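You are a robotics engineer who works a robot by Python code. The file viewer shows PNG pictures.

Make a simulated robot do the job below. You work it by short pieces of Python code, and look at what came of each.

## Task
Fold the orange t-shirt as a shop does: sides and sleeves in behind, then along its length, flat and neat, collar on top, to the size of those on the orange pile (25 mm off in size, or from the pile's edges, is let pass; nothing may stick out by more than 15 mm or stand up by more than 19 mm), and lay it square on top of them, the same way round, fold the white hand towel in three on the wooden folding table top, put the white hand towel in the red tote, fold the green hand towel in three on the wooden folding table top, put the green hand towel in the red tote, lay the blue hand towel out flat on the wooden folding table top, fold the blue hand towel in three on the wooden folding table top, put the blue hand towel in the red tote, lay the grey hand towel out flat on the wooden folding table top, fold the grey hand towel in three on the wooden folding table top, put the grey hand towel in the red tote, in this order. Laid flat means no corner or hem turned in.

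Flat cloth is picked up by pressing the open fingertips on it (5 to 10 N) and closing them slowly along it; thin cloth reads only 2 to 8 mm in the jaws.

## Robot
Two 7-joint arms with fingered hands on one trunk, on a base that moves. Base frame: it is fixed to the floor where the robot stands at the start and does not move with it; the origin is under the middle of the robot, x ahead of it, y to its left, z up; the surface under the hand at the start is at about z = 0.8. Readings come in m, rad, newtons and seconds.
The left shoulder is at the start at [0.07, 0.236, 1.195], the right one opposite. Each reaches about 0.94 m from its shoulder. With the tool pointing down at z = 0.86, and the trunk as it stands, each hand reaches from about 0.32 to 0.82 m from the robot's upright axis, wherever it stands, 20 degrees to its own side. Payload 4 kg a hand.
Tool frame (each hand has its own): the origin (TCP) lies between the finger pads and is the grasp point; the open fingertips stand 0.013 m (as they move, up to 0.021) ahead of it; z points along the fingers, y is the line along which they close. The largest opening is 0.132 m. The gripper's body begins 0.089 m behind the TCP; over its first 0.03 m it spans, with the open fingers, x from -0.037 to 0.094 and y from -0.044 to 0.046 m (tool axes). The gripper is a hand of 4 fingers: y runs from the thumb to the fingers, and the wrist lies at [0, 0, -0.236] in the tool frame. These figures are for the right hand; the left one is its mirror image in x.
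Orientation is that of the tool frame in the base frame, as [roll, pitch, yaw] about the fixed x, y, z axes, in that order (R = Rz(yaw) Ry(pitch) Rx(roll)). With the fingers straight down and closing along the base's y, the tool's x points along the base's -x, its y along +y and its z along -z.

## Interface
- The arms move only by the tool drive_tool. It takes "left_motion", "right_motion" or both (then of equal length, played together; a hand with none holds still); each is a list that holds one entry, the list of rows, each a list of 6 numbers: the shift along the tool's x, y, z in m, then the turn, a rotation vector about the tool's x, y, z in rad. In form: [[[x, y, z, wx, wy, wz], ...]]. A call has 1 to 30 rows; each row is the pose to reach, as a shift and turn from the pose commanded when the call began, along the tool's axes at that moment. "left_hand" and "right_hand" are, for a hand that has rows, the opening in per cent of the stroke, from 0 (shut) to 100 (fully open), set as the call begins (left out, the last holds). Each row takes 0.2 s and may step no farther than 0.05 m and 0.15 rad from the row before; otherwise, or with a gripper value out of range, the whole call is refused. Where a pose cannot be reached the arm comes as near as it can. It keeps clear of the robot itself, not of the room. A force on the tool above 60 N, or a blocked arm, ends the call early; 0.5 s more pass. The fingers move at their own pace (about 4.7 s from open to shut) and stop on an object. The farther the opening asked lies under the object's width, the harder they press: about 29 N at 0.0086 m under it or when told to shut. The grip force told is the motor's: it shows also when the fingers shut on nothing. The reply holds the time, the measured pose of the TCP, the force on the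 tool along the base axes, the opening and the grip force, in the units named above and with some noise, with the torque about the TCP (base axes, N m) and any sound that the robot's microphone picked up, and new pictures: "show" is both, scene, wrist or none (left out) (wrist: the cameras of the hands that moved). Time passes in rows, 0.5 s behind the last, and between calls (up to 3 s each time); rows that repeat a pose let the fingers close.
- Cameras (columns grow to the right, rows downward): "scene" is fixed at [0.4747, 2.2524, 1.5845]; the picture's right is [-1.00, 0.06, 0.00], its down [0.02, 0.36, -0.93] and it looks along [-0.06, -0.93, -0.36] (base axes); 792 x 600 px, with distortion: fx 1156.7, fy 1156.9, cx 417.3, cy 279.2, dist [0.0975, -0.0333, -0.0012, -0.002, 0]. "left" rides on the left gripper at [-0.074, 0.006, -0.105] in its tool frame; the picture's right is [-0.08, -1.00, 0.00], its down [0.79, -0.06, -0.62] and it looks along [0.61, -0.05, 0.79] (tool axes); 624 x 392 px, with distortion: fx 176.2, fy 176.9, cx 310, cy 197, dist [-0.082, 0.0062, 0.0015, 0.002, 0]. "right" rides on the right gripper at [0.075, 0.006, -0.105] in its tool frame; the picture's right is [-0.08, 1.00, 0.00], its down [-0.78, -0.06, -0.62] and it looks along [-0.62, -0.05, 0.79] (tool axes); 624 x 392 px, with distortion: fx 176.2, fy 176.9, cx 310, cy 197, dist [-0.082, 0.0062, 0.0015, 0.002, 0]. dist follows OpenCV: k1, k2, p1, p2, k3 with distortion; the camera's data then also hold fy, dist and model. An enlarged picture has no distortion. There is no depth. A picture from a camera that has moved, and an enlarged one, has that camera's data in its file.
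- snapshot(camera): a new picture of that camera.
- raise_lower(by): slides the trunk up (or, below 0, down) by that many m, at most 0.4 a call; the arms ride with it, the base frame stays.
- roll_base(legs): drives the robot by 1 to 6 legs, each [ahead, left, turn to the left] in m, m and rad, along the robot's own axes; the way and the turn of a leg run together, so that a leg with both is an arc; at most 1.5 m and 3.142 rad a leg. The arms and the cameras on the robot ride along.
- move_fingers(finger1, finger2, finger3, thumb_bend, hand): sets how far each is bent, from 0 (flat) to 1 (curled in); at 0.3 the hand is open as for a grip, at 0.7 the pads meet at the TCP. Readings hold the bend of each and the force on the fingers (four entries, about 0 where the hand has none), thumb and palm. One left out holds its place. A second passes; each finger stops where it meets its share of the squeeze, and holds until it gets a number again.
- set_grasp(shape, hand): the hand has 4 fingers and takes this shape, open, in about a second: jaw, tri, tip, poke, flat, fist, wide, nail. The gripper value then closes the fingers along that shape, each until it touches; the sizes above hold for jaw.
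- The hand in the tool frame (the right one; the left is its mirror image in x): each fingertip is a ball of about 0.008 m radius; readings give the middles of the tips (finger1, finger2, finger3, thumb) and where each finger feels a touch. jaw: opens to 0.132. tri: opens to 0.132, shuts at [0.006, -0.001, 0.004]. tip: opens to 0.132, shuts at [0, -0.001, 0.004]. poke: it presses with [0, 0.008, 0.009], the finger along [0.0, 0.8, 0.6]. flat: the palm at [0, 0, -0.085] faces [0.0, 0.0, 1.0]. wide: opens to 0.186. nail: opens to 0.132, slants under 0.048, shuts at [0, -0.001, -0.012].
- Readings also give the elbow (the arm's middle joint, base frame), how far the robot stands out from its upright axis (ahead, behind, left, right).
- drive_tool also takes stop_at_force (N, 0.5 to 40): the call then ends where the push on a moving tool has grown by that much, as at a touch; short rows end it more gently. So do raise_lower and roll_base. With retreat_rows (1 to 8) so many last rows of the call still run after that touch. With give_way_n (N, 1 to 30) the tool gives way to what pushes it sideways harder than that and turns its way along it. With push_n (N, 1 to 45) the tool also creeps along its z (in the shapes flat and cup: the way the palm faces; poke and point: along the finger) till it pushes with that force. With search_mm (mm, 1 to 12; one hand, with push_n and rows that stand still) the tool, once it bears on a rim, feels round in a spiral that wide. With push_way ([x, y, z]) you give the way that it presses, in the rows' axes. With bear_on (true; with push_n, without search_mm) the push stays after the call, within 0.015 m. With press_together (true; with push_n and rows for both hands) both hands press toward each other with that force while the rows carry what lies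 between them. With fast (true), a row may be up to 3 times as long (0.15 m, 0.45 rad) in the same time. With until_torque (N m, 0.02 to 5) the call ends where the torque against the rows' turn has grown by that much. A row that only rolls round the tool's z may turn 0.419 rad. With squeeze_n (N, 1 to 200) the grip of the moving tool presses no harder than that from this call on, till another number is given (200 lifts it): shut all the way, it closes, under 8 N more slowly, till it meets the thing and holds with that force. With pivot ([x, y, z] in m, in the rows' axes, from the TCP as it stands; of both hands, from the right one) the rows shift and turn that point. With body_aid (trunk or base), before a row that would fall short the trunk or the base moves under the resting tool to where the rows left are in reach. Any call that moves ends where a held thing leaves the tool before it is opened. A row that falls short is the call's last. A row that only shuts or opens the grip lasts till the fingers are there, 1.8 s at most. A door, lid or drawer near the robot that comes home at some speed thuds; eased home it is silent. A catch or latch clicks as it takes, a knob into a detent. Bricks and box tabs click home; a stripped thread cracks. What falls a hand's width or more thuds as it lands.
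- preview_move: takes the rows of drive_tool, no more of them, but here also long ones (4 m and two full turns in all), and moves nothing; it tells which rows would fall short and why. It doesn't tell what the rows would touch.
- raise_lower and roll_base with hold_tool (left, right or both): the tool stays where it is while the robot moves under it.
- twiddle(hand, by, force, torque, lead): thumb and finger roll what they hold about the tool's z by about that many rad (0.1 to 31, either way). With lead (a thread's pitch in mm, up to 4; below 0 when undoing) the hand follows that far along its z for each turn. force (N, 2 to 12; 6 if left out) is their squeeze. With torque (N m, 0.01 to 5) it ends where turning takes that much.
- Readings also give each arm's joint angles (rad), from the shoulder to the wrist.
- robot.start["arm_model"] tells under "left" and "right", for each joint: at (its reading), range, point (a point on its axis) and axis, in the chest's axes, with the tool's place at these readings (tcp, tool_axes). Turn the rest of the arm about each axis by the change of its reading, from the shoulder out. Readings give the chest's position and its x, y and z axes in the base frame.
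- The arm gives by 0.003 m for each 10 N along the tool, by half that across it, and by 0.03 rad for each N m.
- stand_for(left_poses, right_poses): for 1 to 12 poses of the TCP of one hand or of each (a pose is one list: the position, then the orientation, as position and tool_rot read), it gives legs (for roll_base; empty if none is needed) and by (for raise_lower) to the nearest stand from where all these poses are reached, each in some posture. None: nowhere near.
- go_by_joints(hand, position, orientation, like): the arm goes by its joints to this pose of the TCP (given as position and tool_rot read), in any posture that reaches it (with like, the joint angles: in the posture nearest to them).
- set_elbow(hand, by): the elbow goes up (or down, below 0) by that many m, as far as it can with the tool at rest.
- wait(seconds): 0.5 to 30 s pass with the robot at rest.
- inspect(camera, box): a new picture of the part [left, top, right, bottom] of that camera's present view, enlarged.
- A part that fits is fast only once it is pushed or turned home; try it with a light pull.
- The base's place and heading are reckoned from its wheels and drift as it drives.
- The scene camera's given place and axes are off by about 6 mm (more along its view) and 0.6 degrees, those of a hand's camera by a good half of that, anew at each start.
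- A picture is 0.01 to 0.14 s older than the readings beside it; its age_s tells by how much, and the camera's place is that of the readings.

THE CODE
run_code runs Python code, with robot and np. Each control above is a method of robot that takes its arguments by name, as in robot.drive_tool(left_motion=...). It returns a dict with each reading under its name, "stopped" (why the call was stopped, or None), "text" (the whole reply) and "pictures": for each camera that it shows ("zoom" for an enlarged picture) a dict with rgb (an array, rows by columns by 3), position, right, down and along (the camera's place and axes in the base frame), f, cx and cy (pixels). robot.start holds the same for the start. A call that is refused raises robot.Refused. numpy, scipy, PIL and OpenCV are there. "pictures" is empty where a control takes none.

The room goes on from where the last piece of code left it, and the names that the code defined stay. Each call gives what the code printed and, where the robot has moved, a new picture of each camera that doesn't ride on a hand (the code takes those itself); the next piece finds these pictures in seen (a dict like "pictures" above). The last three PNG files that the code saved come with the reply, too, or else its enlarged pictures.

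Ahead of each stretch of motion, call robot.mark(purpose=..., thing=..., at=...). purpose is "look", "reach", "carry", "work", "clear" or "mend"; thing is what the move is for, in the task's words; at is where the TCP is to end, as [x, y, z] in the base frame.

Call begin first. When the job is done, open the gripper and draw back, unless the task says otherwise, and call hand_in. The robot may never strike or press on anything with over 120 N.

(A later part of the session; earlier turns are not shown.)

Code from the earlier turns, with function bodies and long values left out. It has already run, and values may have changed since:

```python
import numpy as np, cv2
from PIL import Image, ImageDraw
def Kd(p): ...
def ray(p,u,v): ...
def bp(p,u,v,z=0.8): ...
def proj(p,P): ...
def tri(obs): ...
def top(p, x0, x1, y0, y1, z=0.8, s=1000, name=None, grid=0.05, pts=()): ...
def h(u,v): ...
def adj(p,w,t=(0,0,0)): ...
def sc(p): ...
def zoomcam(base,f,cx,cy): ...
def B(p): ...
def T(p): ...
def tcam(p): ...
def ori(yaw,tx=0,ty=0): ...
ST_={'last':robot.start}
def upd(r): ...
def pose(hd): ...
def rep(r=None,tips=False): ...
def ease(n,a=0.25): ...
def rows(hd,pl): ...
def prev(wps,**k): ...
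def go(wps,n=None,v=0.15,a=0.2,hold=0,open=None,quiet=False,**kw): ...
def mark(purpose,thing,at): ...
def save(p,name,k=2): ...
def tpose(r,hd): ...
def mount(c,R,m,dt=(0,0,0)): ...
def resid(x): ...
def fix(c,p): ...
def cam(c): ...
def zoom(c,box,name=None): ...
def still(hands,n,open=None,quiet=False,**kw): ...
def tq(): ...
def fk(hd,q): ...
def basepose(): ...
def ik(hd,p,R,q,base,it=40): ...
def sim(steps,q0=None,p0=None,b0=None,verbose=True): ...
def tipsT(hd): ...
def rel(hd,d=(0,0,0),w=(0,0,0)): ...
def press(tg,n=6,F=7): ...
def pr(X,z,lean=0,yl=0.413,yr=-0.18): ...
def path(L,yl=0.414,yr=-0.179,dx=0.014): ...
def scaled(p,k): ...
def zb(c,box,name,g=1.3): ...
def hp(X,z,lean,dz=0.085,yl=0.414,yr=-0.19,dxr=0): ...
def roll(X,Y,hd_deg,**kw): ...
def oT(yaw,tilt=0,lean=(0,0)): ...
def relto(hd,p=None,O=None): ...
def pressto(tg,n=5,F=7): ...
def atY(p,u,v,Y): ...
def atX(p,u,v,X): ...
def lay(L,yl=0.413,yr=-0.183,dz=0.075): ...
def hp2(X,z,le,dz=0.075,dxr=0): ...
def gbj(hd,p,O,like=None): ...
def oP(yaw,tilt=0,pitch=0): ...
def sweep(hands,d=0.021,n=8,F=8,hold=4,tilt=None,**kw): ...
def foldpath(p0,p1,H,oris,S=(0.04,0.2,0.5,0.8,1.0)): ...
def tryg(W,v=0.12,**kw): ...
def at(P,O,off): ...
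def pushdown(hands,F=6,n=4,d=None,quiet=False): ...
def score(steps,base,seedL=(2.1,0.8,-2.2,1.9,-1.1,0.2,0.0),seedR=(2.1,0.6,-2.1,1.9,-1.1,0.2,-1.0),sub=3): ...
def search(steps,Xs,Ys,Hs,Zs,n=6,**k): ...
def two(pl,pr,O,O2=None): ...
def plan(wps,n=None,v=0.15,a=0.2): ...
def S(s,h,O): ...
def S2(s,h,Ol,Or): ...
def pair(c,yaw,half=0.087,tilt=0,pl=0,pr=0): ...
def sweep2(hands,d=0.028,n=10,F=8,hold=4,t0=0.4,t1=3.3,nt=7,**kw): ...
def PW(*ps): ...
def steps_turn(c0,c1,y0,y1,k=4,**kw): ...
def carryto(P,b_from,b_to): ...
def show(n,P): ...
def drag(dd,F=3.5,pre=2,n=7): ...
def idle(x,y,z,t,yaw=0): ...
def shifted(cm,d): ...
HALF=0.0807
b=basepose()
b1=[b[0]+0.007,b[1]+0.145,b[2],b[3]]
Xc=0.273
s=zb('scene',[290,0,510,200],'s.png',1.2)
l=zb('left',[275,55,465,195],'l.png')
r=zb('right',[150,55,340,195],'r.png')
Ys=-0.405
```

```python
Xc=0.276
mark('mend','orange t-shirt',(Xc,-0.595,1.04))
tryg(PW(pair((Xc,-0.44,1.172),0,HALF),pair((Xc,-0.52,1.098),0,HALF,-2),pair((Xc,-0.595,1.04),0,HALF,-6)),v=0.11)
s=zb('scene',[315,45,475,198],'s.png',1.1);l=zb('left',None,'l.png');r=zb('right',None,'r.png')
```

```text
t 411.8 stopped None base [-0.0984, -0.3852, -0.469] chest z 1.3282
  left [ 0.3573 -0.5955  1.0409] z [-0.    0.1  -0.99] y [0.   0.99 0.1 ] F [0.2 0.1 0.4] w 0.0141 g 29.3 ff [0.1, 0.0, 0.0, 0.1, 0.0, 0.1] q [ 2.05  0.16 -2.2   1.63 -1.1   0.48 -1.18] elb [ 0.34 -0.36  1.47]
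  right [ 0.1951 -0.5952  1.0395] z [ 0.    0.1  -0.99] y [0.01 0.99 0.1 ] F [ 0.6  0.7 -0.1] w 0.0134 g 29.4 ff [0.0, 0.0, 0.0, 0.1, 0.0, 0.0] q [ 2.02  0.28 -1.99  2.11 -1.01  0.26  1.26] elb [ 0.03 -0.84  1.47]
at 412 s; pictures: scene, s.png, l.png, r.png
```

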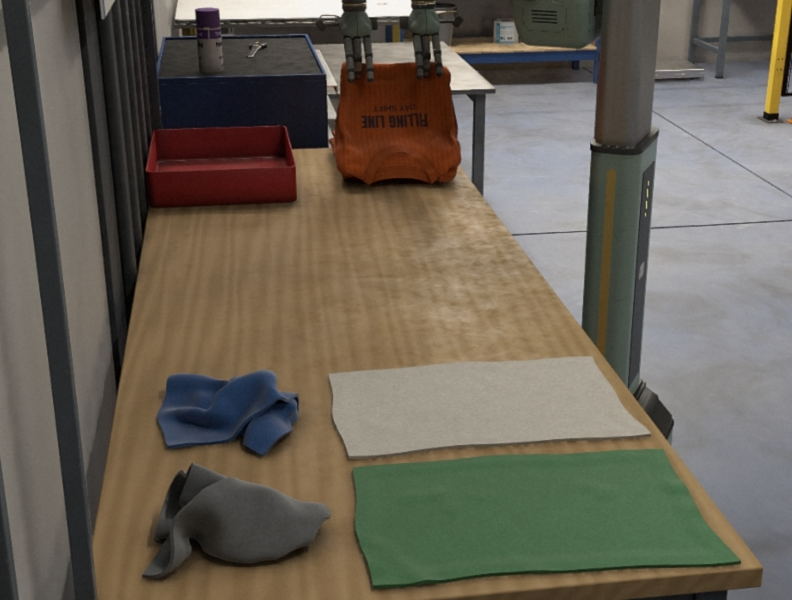

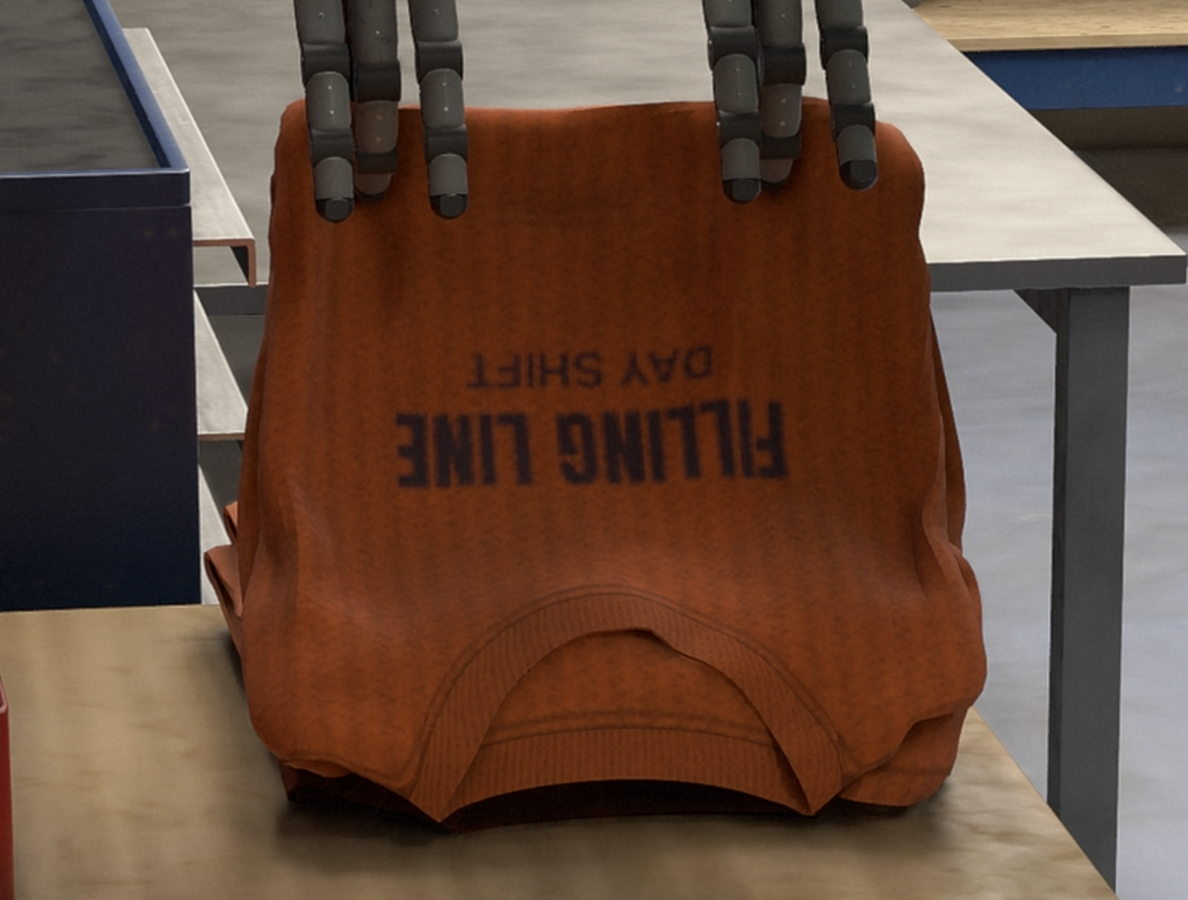

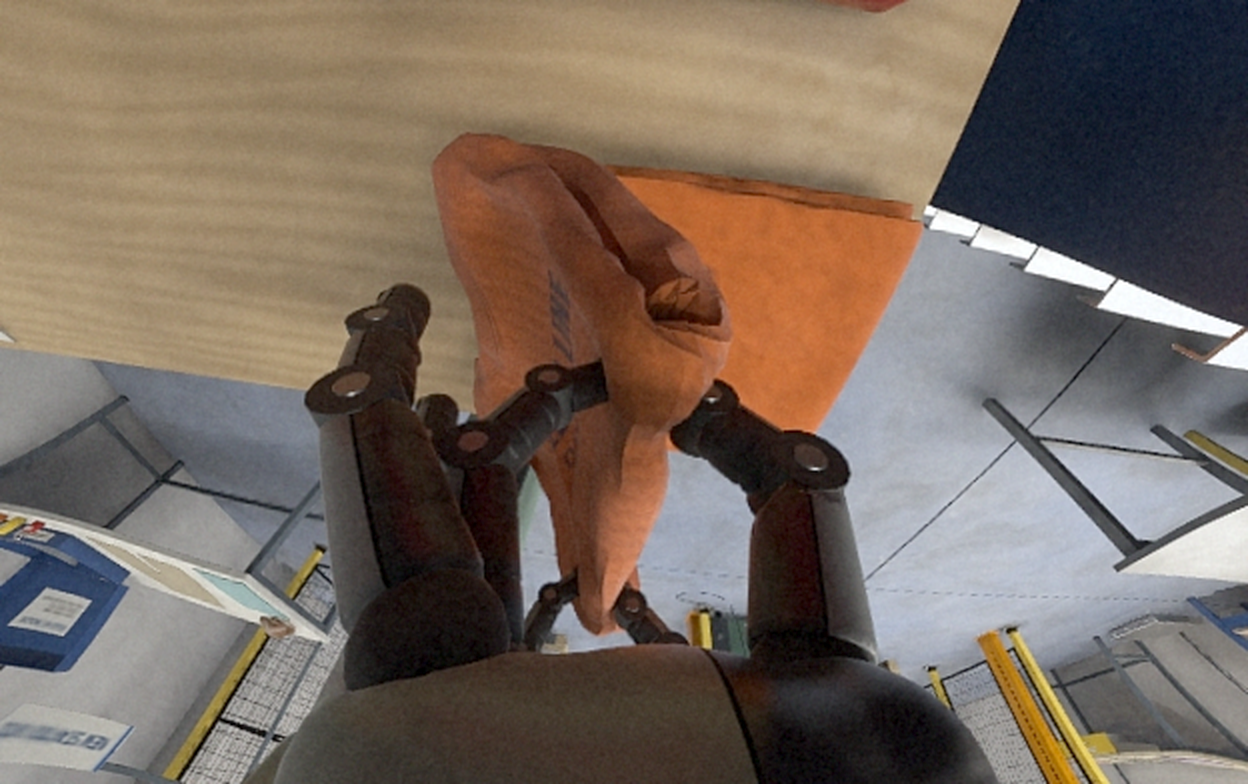

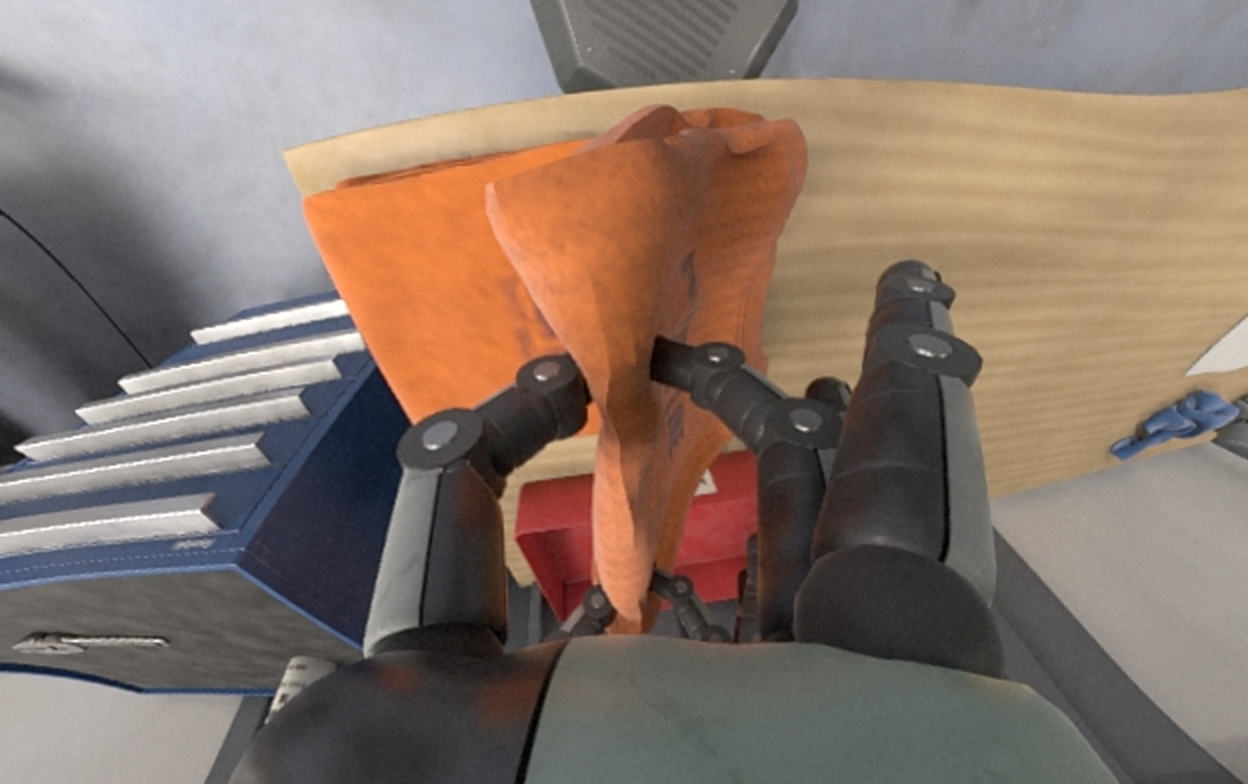

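```python
mark('mend','orange t-shirt',(Xc,-0.70,0.955))
roll(-0.14,-0.545,-40,hold_tool='both')
tryg(PW(pair((Xc,-0.655,1.01),0,HALF,-12),pair((Xc,-0.705,0.955),0,HALF,-16)),v=0.08)
s=zb('scene',[315,60,475,198],'s.png',1.1);l=zb('left',None,'l.png');r=zb('right',None,'r.png')
```

```text
t 416.4 stopped None base [-0.0905, -0.5632, -0.606] chest z 1.328
  left [ 0.3564 -0.6004  1.0398] z [-0.    0.11 -0.99] y [0.   0.99 0.11] F [0.  0.  0.6] w 0.0141 g 28.6 ff [0.1, 0.0, 0.0, 0.1, 0.0, 0.0] q [ 2.27  0.79 -2.39  2.22 -1.17  0.26 -1.18] elb [ 0.38 -0.38  1.48]
  right [ 0.1947 -0.5996  1.04  ] z [-0.    0.1  -0.99] y [0.   0.99 0.1 ] F [ 0.1  0.6 -0.1] w 0.0134 g 29.0 ff [0.1, 0.1, 0.0, 0.1, 0.0, 0.0] q [ 2.   -0.28 -1.79  1.85 -1.02  0.31  1.49] elb [ 0.07 -0.87  1.46]
base now [ -0.142  -0.553 -39.971   1.328]
t 419.8 stopped None base [-0.0906, -0.563, -0.606] chest z 1.3272
  left [ 0.3567 -0.7052  0.9552] z [ 0.    0.28 -0.96] y [0.   0.96 0.28] F [0.1 0.5 0.6] w 0.0141 g 29.3 ff [0.0, 0.0, 0.0, 0.0, 0.1, 0.0] q [ 1.9   0.35 -2.29  1.74 -1.2   0.32 -1.16] elb [ 0.38 -0.55  1.42]
  right [ 0.1941 -0.7061  0.9551] z [ 0.    0.28 -0.96] y [0.   0.96 0.28] F [-0.2  1.2  0.1] w 0.013 g 29.1 ff [0.0, 0.0, 0.0, 0.1, 0.1, 0.1] q [ 1.8   0.04 -2.04  1.9  -0.81  0.19  1.16] elb [ 0.03 -0.99  1.39]
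at 423 s; pictures: scene, s.png, l.png, r.png
```

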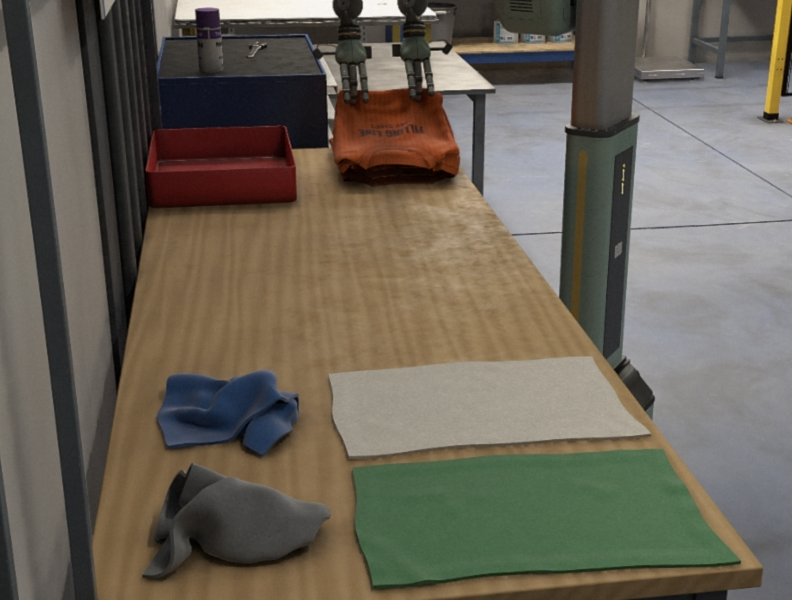

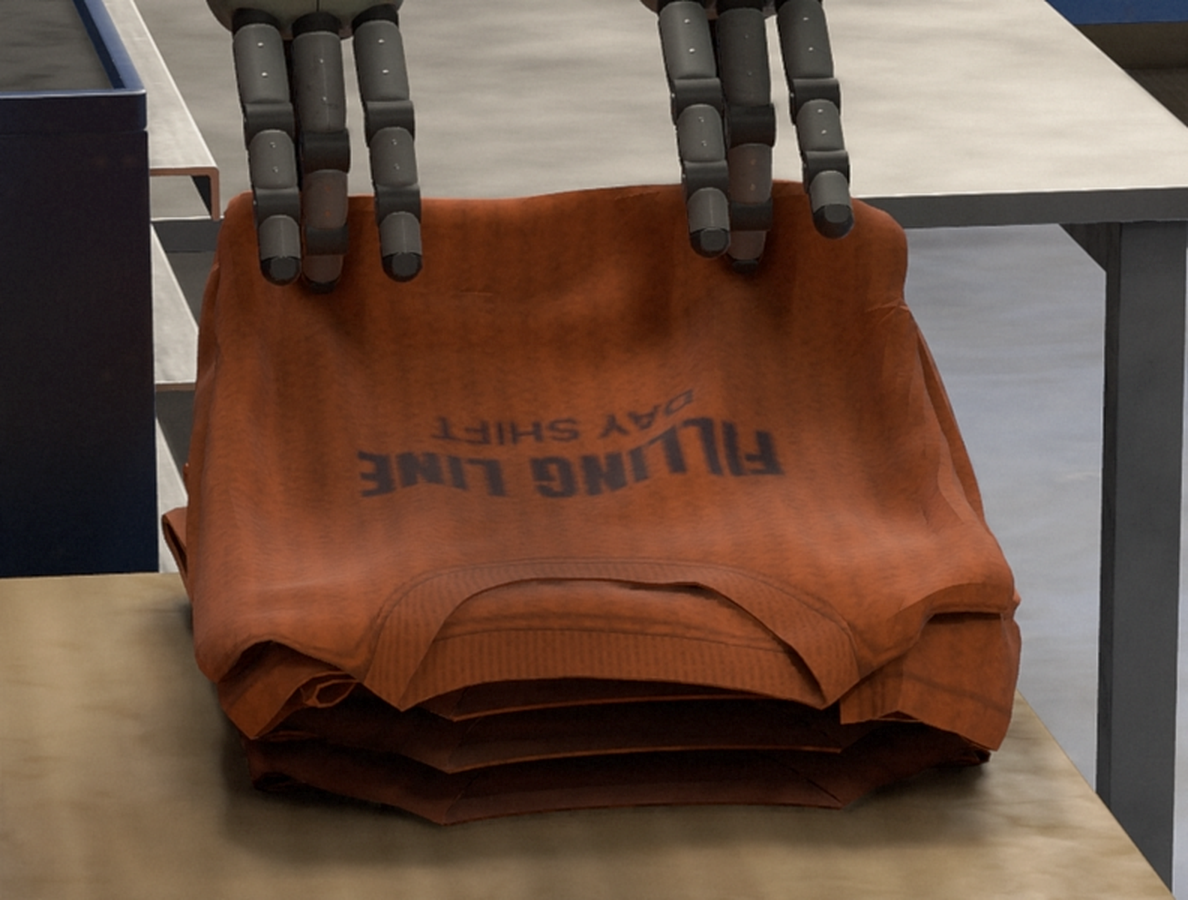

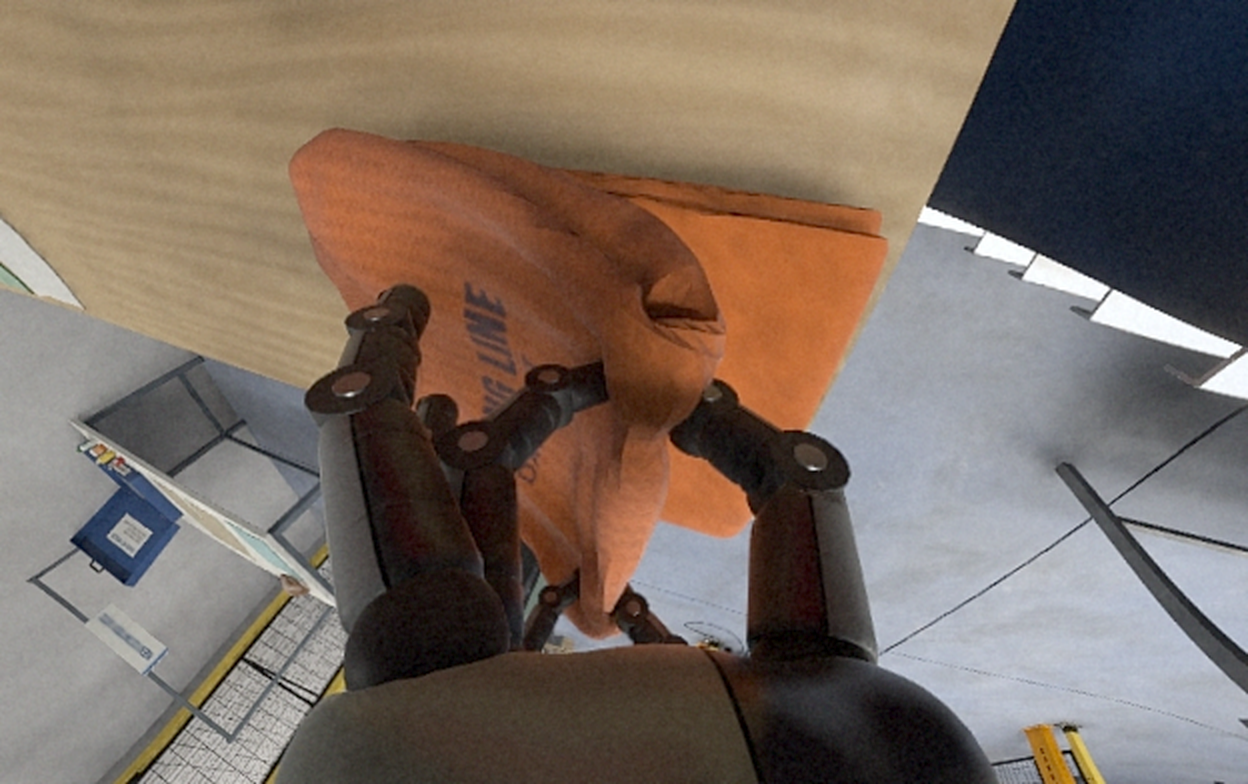

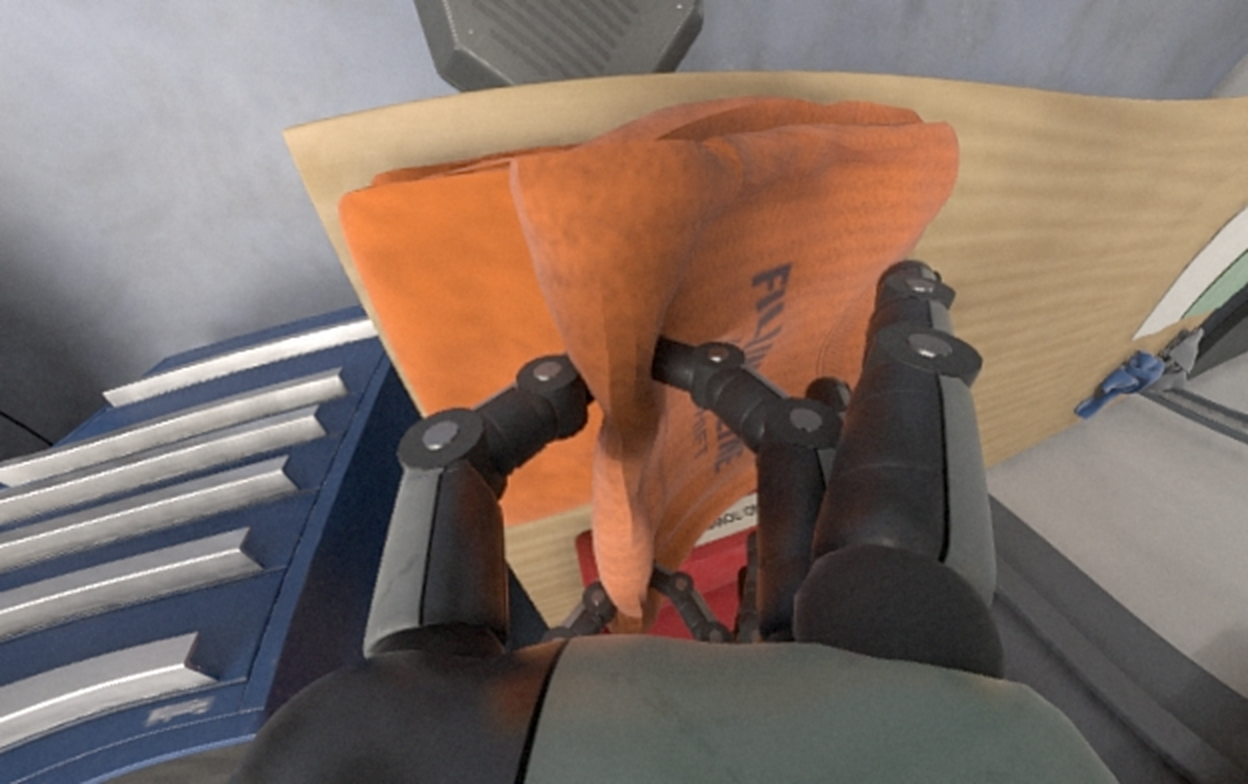

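```python
for nm,p,u,v in (('foldF',l,886,238),('foldN',l,737,535),('foldN',r,340,198)): print(nm,bp(p,u,v,0.859).round(3))
print(tri([(l,737,535),(r,340,198)]))
for nm,u,v,Y in (('fingerL1',281,270,-0.605),('fingerL3',402,265,-0.605),('fingerR1',710,240,-0.605),('fingerR3',833,220,-0.595),('tipF',403,710,-0.42),('tipN',826,708,-0.42),('piletipF',453,721,-0.42),('far sh',197,660,-0.47),('near sh',1015,590,-0.47),('near hem',1020,650,-0.47),('hemN',997,750,-0.44),('foldF',220,230,-0.69),('foldN',905,235,-0.69)):
    print(nm,atY(s,u,v,Y).round(3))
print(tipsT('left').round(3),tipsT('right').round(3))
```

```text
foldF [ 0.403 -0.802  0.859]
foldN [ 0.144 -0.802  0.859]
foldN [ 0.138 -0.808  0.859]
(array([ 0.13779304, -0.80650767,  0.85591378]), [np.float64(0.002669108114119816), np.float64(0.002669108114119801)])
fingerL1 [ 0.391 -0.605  0.974]
fingerL3 [ 0.345 -0.605  0.975]
fingerR1 [ 0.228 -0.605  0.981]
fingerR3 [ 0.183 -0.595  0.989]
tipF [ 0.368 -0.42   0.853]
tipN [ 0.214 -0.42   0.848]
piletipF [ 0.35  -0.42   0.849]
far sh [ 0.438 -0.47   0.861]
near sh [ 0.135 -0.47   0.876]
near hem [ 0.133 -0.47   0.854]
hemN [ 0.147 -0.44   0.824]
foldF [ 0.406 -0.69   0.972]
foldN [ 0.138 -0.69   0.963]
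[[ 0.38  -0.63   0.973]
 [ 0.356 -0.695  0.956]
 [ 0.334 -0.63   0.972]
 [ 0.356 -0.716  0.95 ]] [[ 0.172 -0.62   0.981]
 [ 0.195 -0.692  0.956]
 [ 0.218 -0.631  0.973]
 [ 0.194 -0.716  0.95 ]]
at 423 s; pictures: none, as the robot has not moved
```

```python
Xc=0.274
mark('mend','orange t-shirt',(Xc,-0.752,0.897))
tryg(PW(pair((Xc,-0.733,0.925),0,HALF,-18),pair((Xc,-0.752,0.897),0,HALF,-20)),v=0.06)
s=zb('scene',[315,85,475,198],'s.png',1.1);l=zb('left',None,'l.png');r=zb('right',None,'r.png')
```

```text
t 425.5 stopped None base [-0.0906, -0.563, -0.606] chest z 1.3272
  left [ 0.354  -0.7528  0.8969] z [-0.    0.33 -0.94] y [-0.    0.94  0.33] F [0.1 0.9 0.8] w 0.0141 g 29.0 ff [0.2, 0.0, 0.1, 0.0, 0.1, 0.1] q [ 1.73  0.13 -2.33  1.42 -1.19  0.39 -1.23] elb [ 0.35 -0.62  1.36]
  right [ 0.1937 -0.7524  0.8969] z [-0.    0.34 -0.94] y [-0.    0.94  0.34] F [0.2 1.7 0.9] w 0.013 g 29.2 ff [0.1, 0.0, 0.0, 0.0, 0.0, 0.0] q [ 1.68  0.14 -2.15  1.8  -0.72  0.19  0.94] elb [ 0.01 -1.02  1.35]
at 426 s; pictures: scene, s.png, l.png, r.png
```

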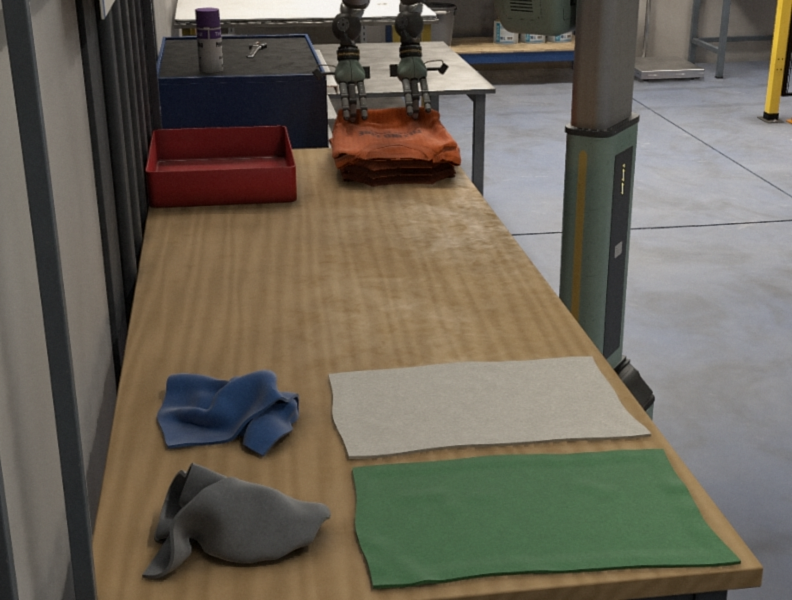

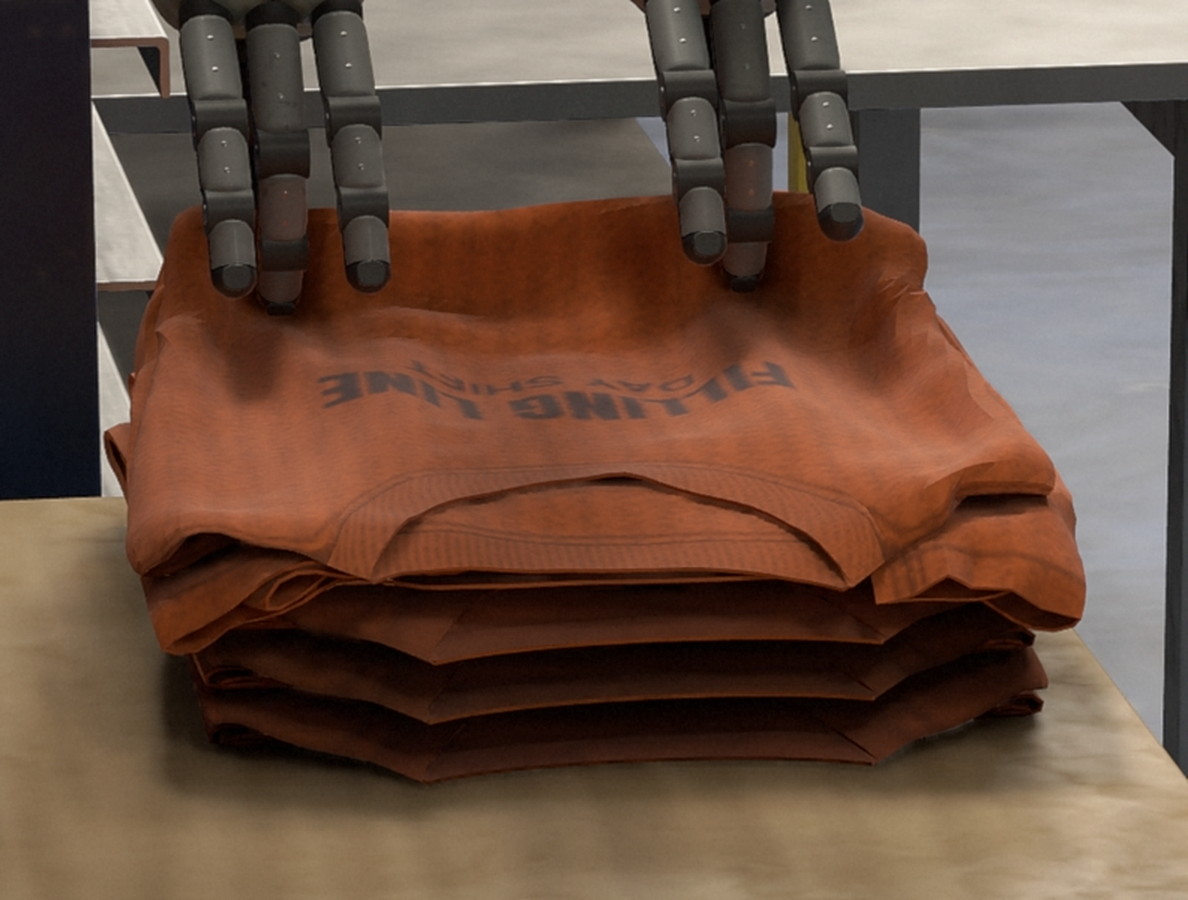

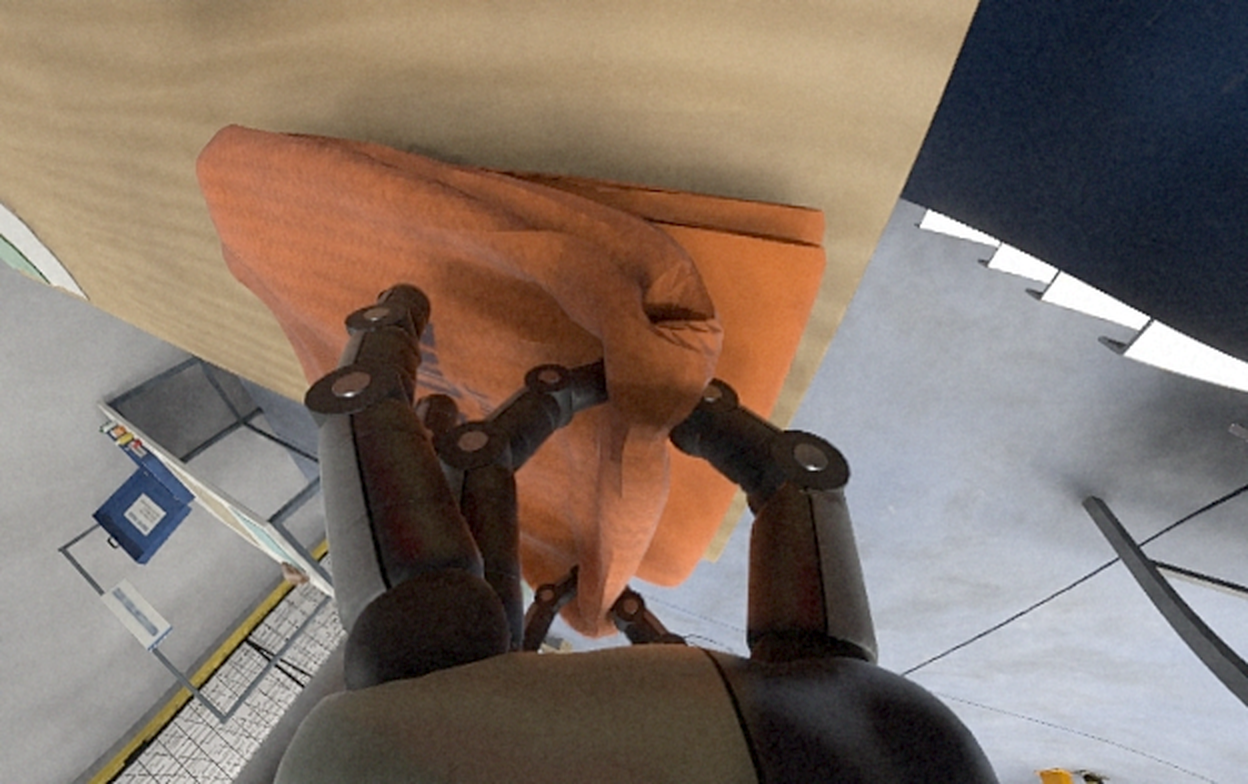

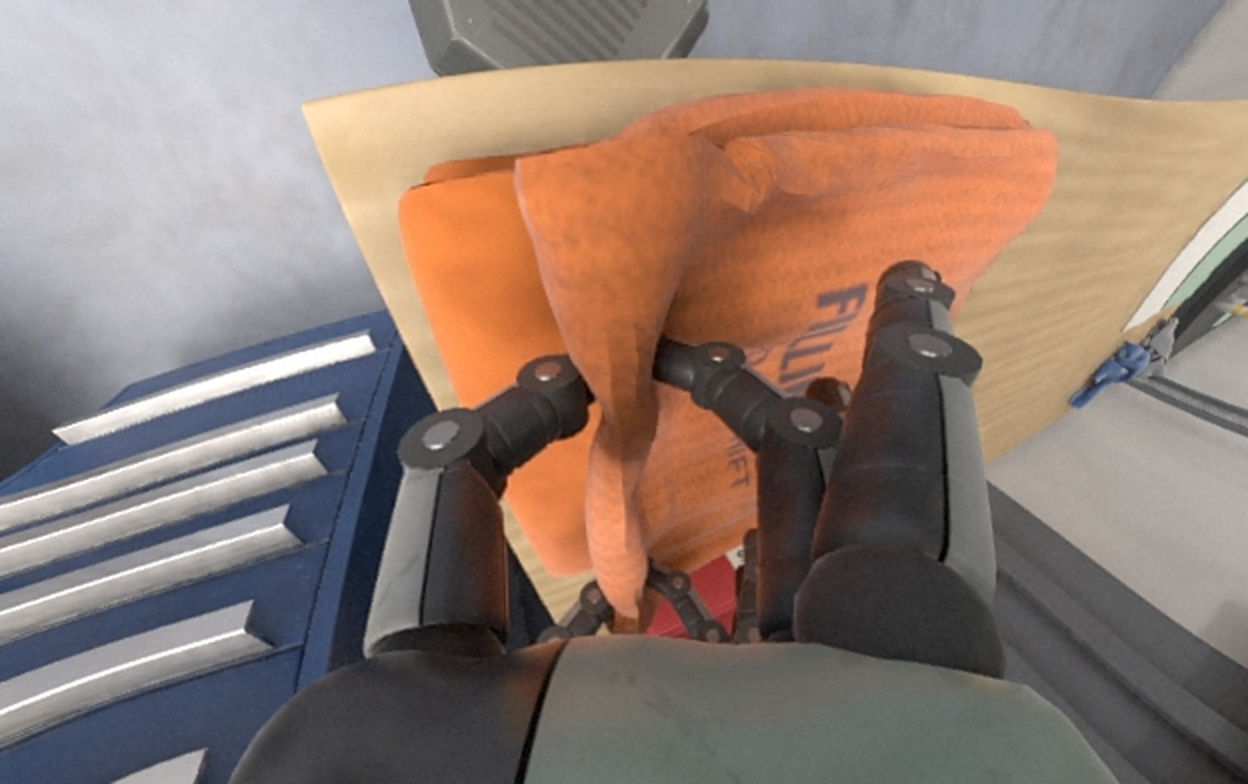

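```python
l=zb('left',[85,45,425,175],'l.png');r=zb('right',[190,25,540,150],'r.png')
print(l['rgb'].shape,r['rgb'].shape)
a=top(l,0.25,0.48,-0.86,-0.38,0.875,2400,'tl.png',0.02);b=top(r,0.08,0.27,-0.86,-0.38,0.875,2400,'tr.png',0.02)
Image.fromarray(np.vstack([np.array(Image.open('tl.png')),np.array(Image.open('tr.png'))])).save('tt.png')
Image.fromarray(np.vstack([np.array(Image.open('l.png'))[:,:1240],np.array(Image.open('r.png'))[:,:1240]])).save('lr.png')
s=zb('scene',[325,125,470,190],'s.png',1.3)
```

```text
(776, 1248, 3) (776, 1248, 3)
at 426 s; pictures: tt.png, lr.png, s.png
```

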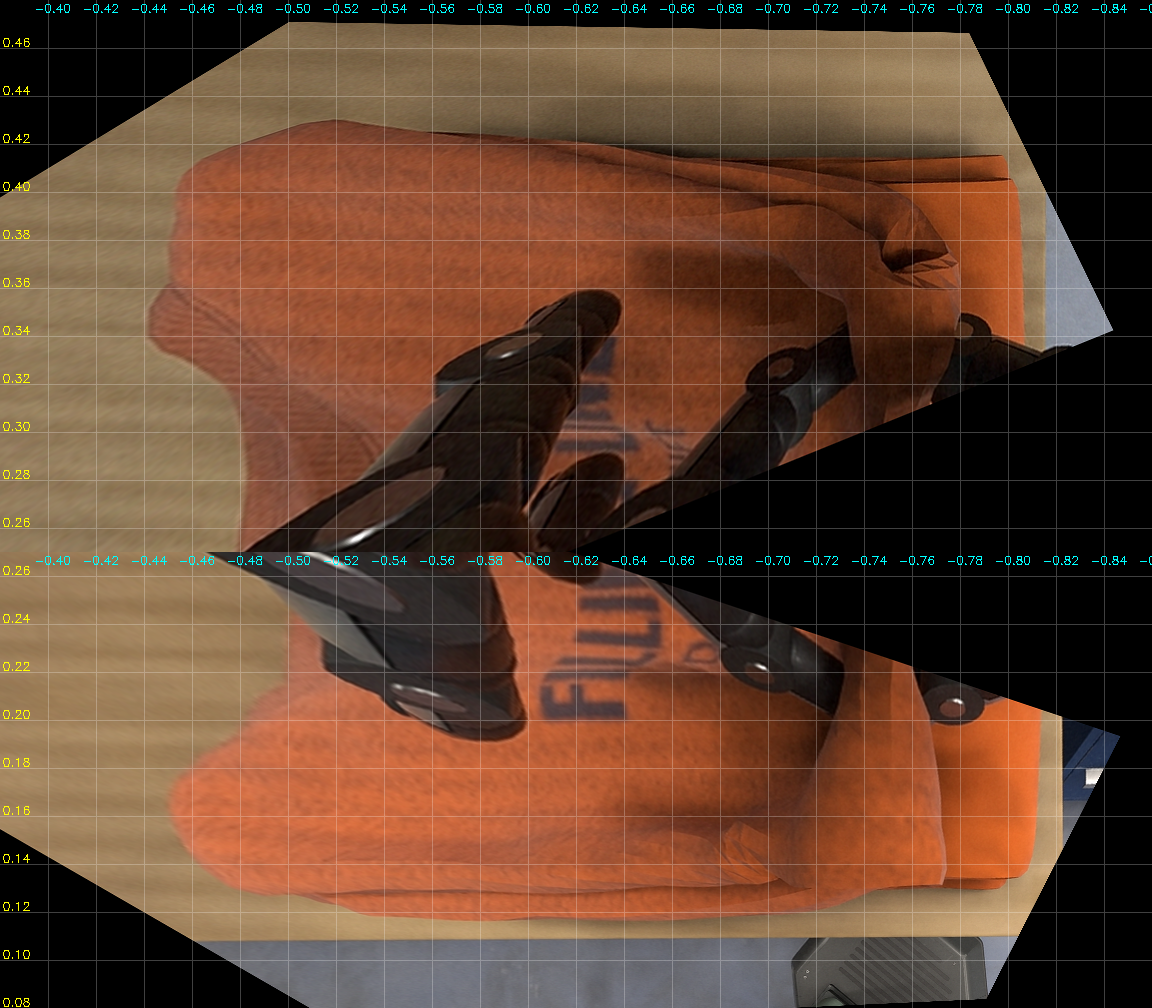

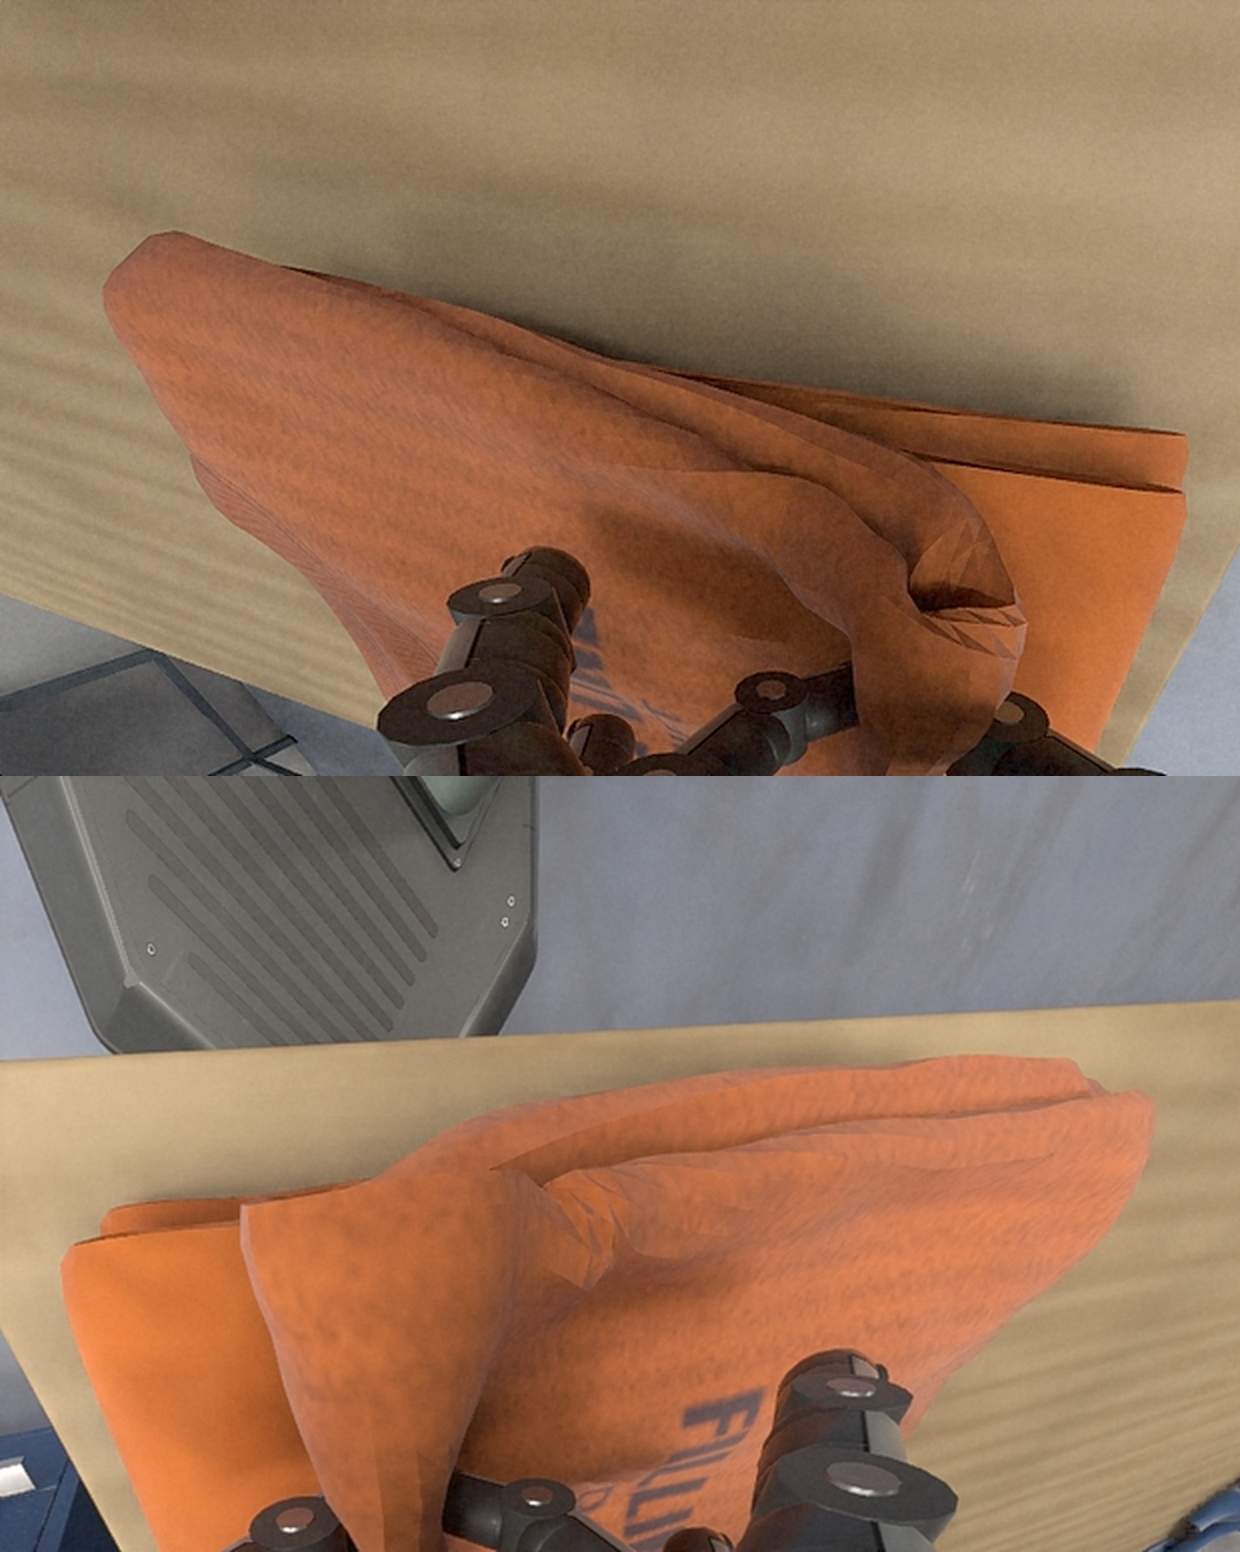

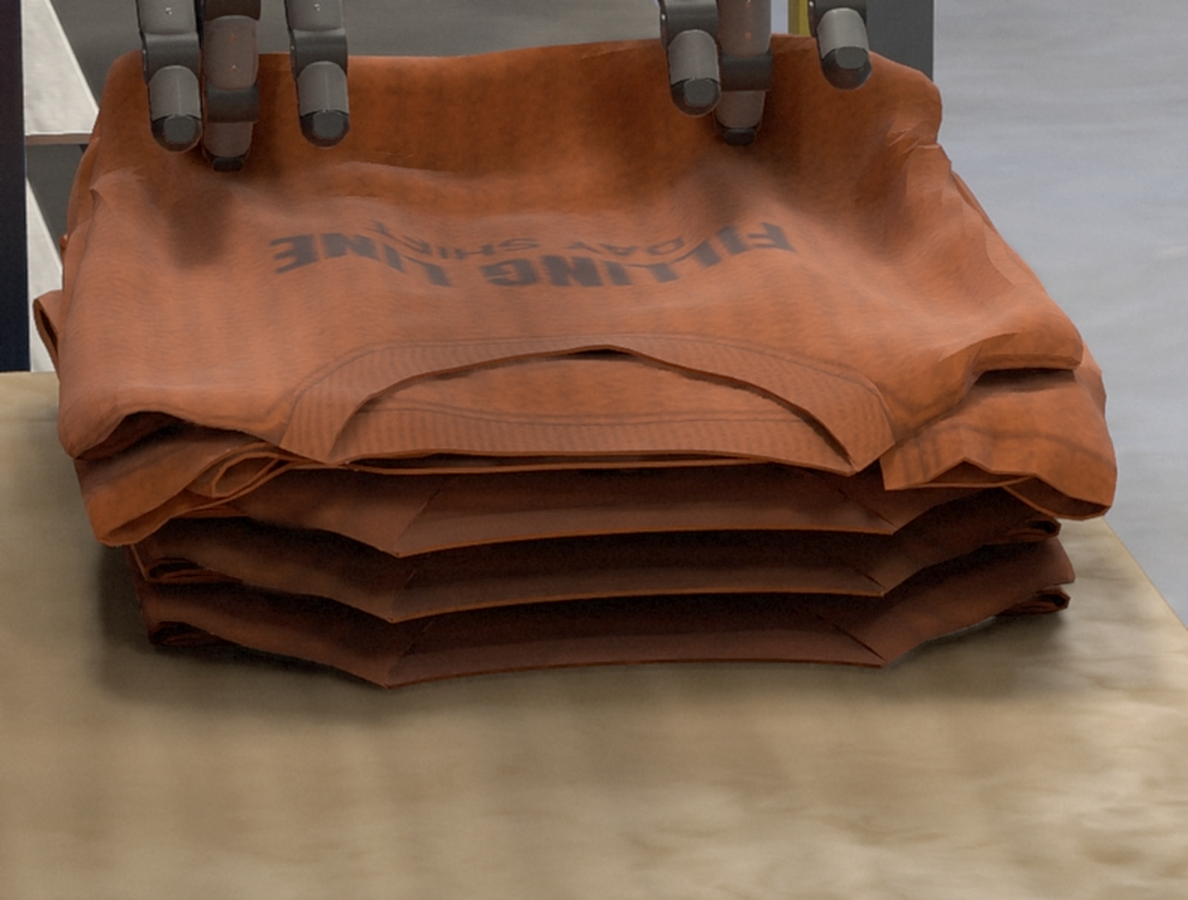

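```python
qL=ST_['last']['left_joint angles'];qR=ST_['last']['right_joint angles']
b=basepose()
sim([(None,pair((0.274,-0.70,0.97),0,HALF,-12)),(None,pair((0.274,-0.63,1.07),0,HALF,-4)),(None,pair((0.274,-0.60,1.21),0,HALF,0))])
for X in (0.27,0.33):
    steps=[pair((X,-0.25,1.14),0,HALF,0),pair((X,-0.10,0.99),0,HALF,5),pair((X,0.05,0.85),0,HALF,12),pair((X,0.09,0.87),0,HALF,5),pair((X,-0.24,0.816),0,0.09,-6)]
    print(X);res=search(steps,[-0.25,-0.15,-0.05,0.0],[-0.2,-0.1,0,0.1,0.2,0.3],[-60,-45,-30,-15],[1.2,1.3],n=5,seedL=qL,seedR=qR,sub=1)
```

```text
base [ -0.14  -0.55 -39.97   1.33] gap 0.14 | l err 0.000 q [1.9, 0.4, -2.3, 1.8, -1.2, 0.3, -1.2] elb [0.38, -0.52, 1.42] | r err 0.000 q [1.8, -0.0, -2.0, 1.9, -0.9, 0.2, 1.2] elb [0.04, -0.97, 1.4]
base [ -0.14  -0.55 -39.97   1.33] gap 0.15 | l err 0.000 q [2.2, 0.8, -2.3, 2.2, -1.2, 0.3, -1.2] elb [0.37, -0.38, 1.48] | r err 0.000 q [2.0, -0.2, -1.8, 1.9, -1.1, 0.4, 1.4] elb [0.05, -0.89, 1.47]
base [ -0.14  -0.55 -39.97   1.33] gap 0.13 | l err 0.000 q [2.7, 0.9, -2.3, 2.2, -1.4, 0.6, -1.3] elb [0.32, -0.31, 1.53] | r err 0.000 q [2.4, -0.3, -1.6, 1.7, -1.2, 0.7, 1.4] elb [0.01, -0.83, 1.57]
0.27
[0.    0.02  0.093] (-0.05, 0.2, -45, 1.2) {'left': [1.7, -0.2, -2.2, 0.8, -1.2, 0.6, -1.3], 'right': [1.9, 0.4, -2.4, 1.9, -0.8, 0.2, 0.6]}
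[0.    0.02  0.122] (-0.05, 0.2, -45, 1.3) {'left': [1.4, -0.4, -2.4, 0.5, -1.1, 0.6, -1.3], 'right': [1.6, 0.5, -2.3, 1.7, -0.9, 0.1, 0.4]}
[0.    0.02  0.128] (0.0, 0.2, -45, 1.3) {'left': [1.4, -0.4, -2.3, 0.7, -1.1, 0.5, -1.2], 'right': [1.7, 0.6, -2.3, 1.9, -0.8, 0.0, 0.4]}
[0.005 0.02  0.106] (-0.05, 0.1, -30, 1.2) {'left': [1.7, -0.3, -2.1, 1.1, -1.2, 0.4, -1.2], 'right': [1.7, 0.8, -2.0, 2.2, -1.2, -0.1, 0.9]}
[0.005 0.02  0.088] (-0.15, 0.1, -30, 1.2) {'left': [1.6, -0.4, -2.4, 0.7, -1.2, 0.7, -1.5], 'right': [1.7, 0.6, -1.9, 1.9, -1.2, 0.0, 0.8]}
0.33
[0.    0.021 0.091] (0.0, 0.2, -45, 1.2) {'left': [1.6, -0.2, -2.2, 0.8, -1.2, 0.6, -1.3], 'right': [1.9, 0.4, -2.3, 1.9, -0.9, 0.2, 0.6]}
[0.   0.02 0.12] (0.0, 0.2, -45, 1.3) {'left': [1.4, -0.4, -2.5, 0.4, -1.1, 0.7, -1.3], 'right': [1.6, 0.4, -2.3, 1.7, -0.9, 0.1, 0.4]}
[0.002 0.02  0.095] (-0.05, 0.1, -30, 1.2) {'left': [1.7, -0.3, -2.2, 0.8, -1.2, 0.5, -1.4], 'right': [1.7, 0.7, -2.0, 2.1, -1.1, 0.0, 0.8]}
[0.004 0.02  0.104] (0.0, 0.1, -30, 1.2) {'left': [1.7, -0.3, -2.1, 1.0, -1.2, 0.4, -1.3], 'right': [1.7, 0.8, -2.0, 2.2, -1.2, -0.1, 0.9]}
[0.006 0.02  0.121] (-0.05, 0.1, -30, 1.3) {'left': [1.5, -0.4, -2.4, 0.6, -1.1, 0.5, -1.5], 'right': [1.5, 0.6, -2.0, 1.9, -1.1, -0.2, 0.7]}
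at 426 s; pictures: none, as the robot has not moved
```

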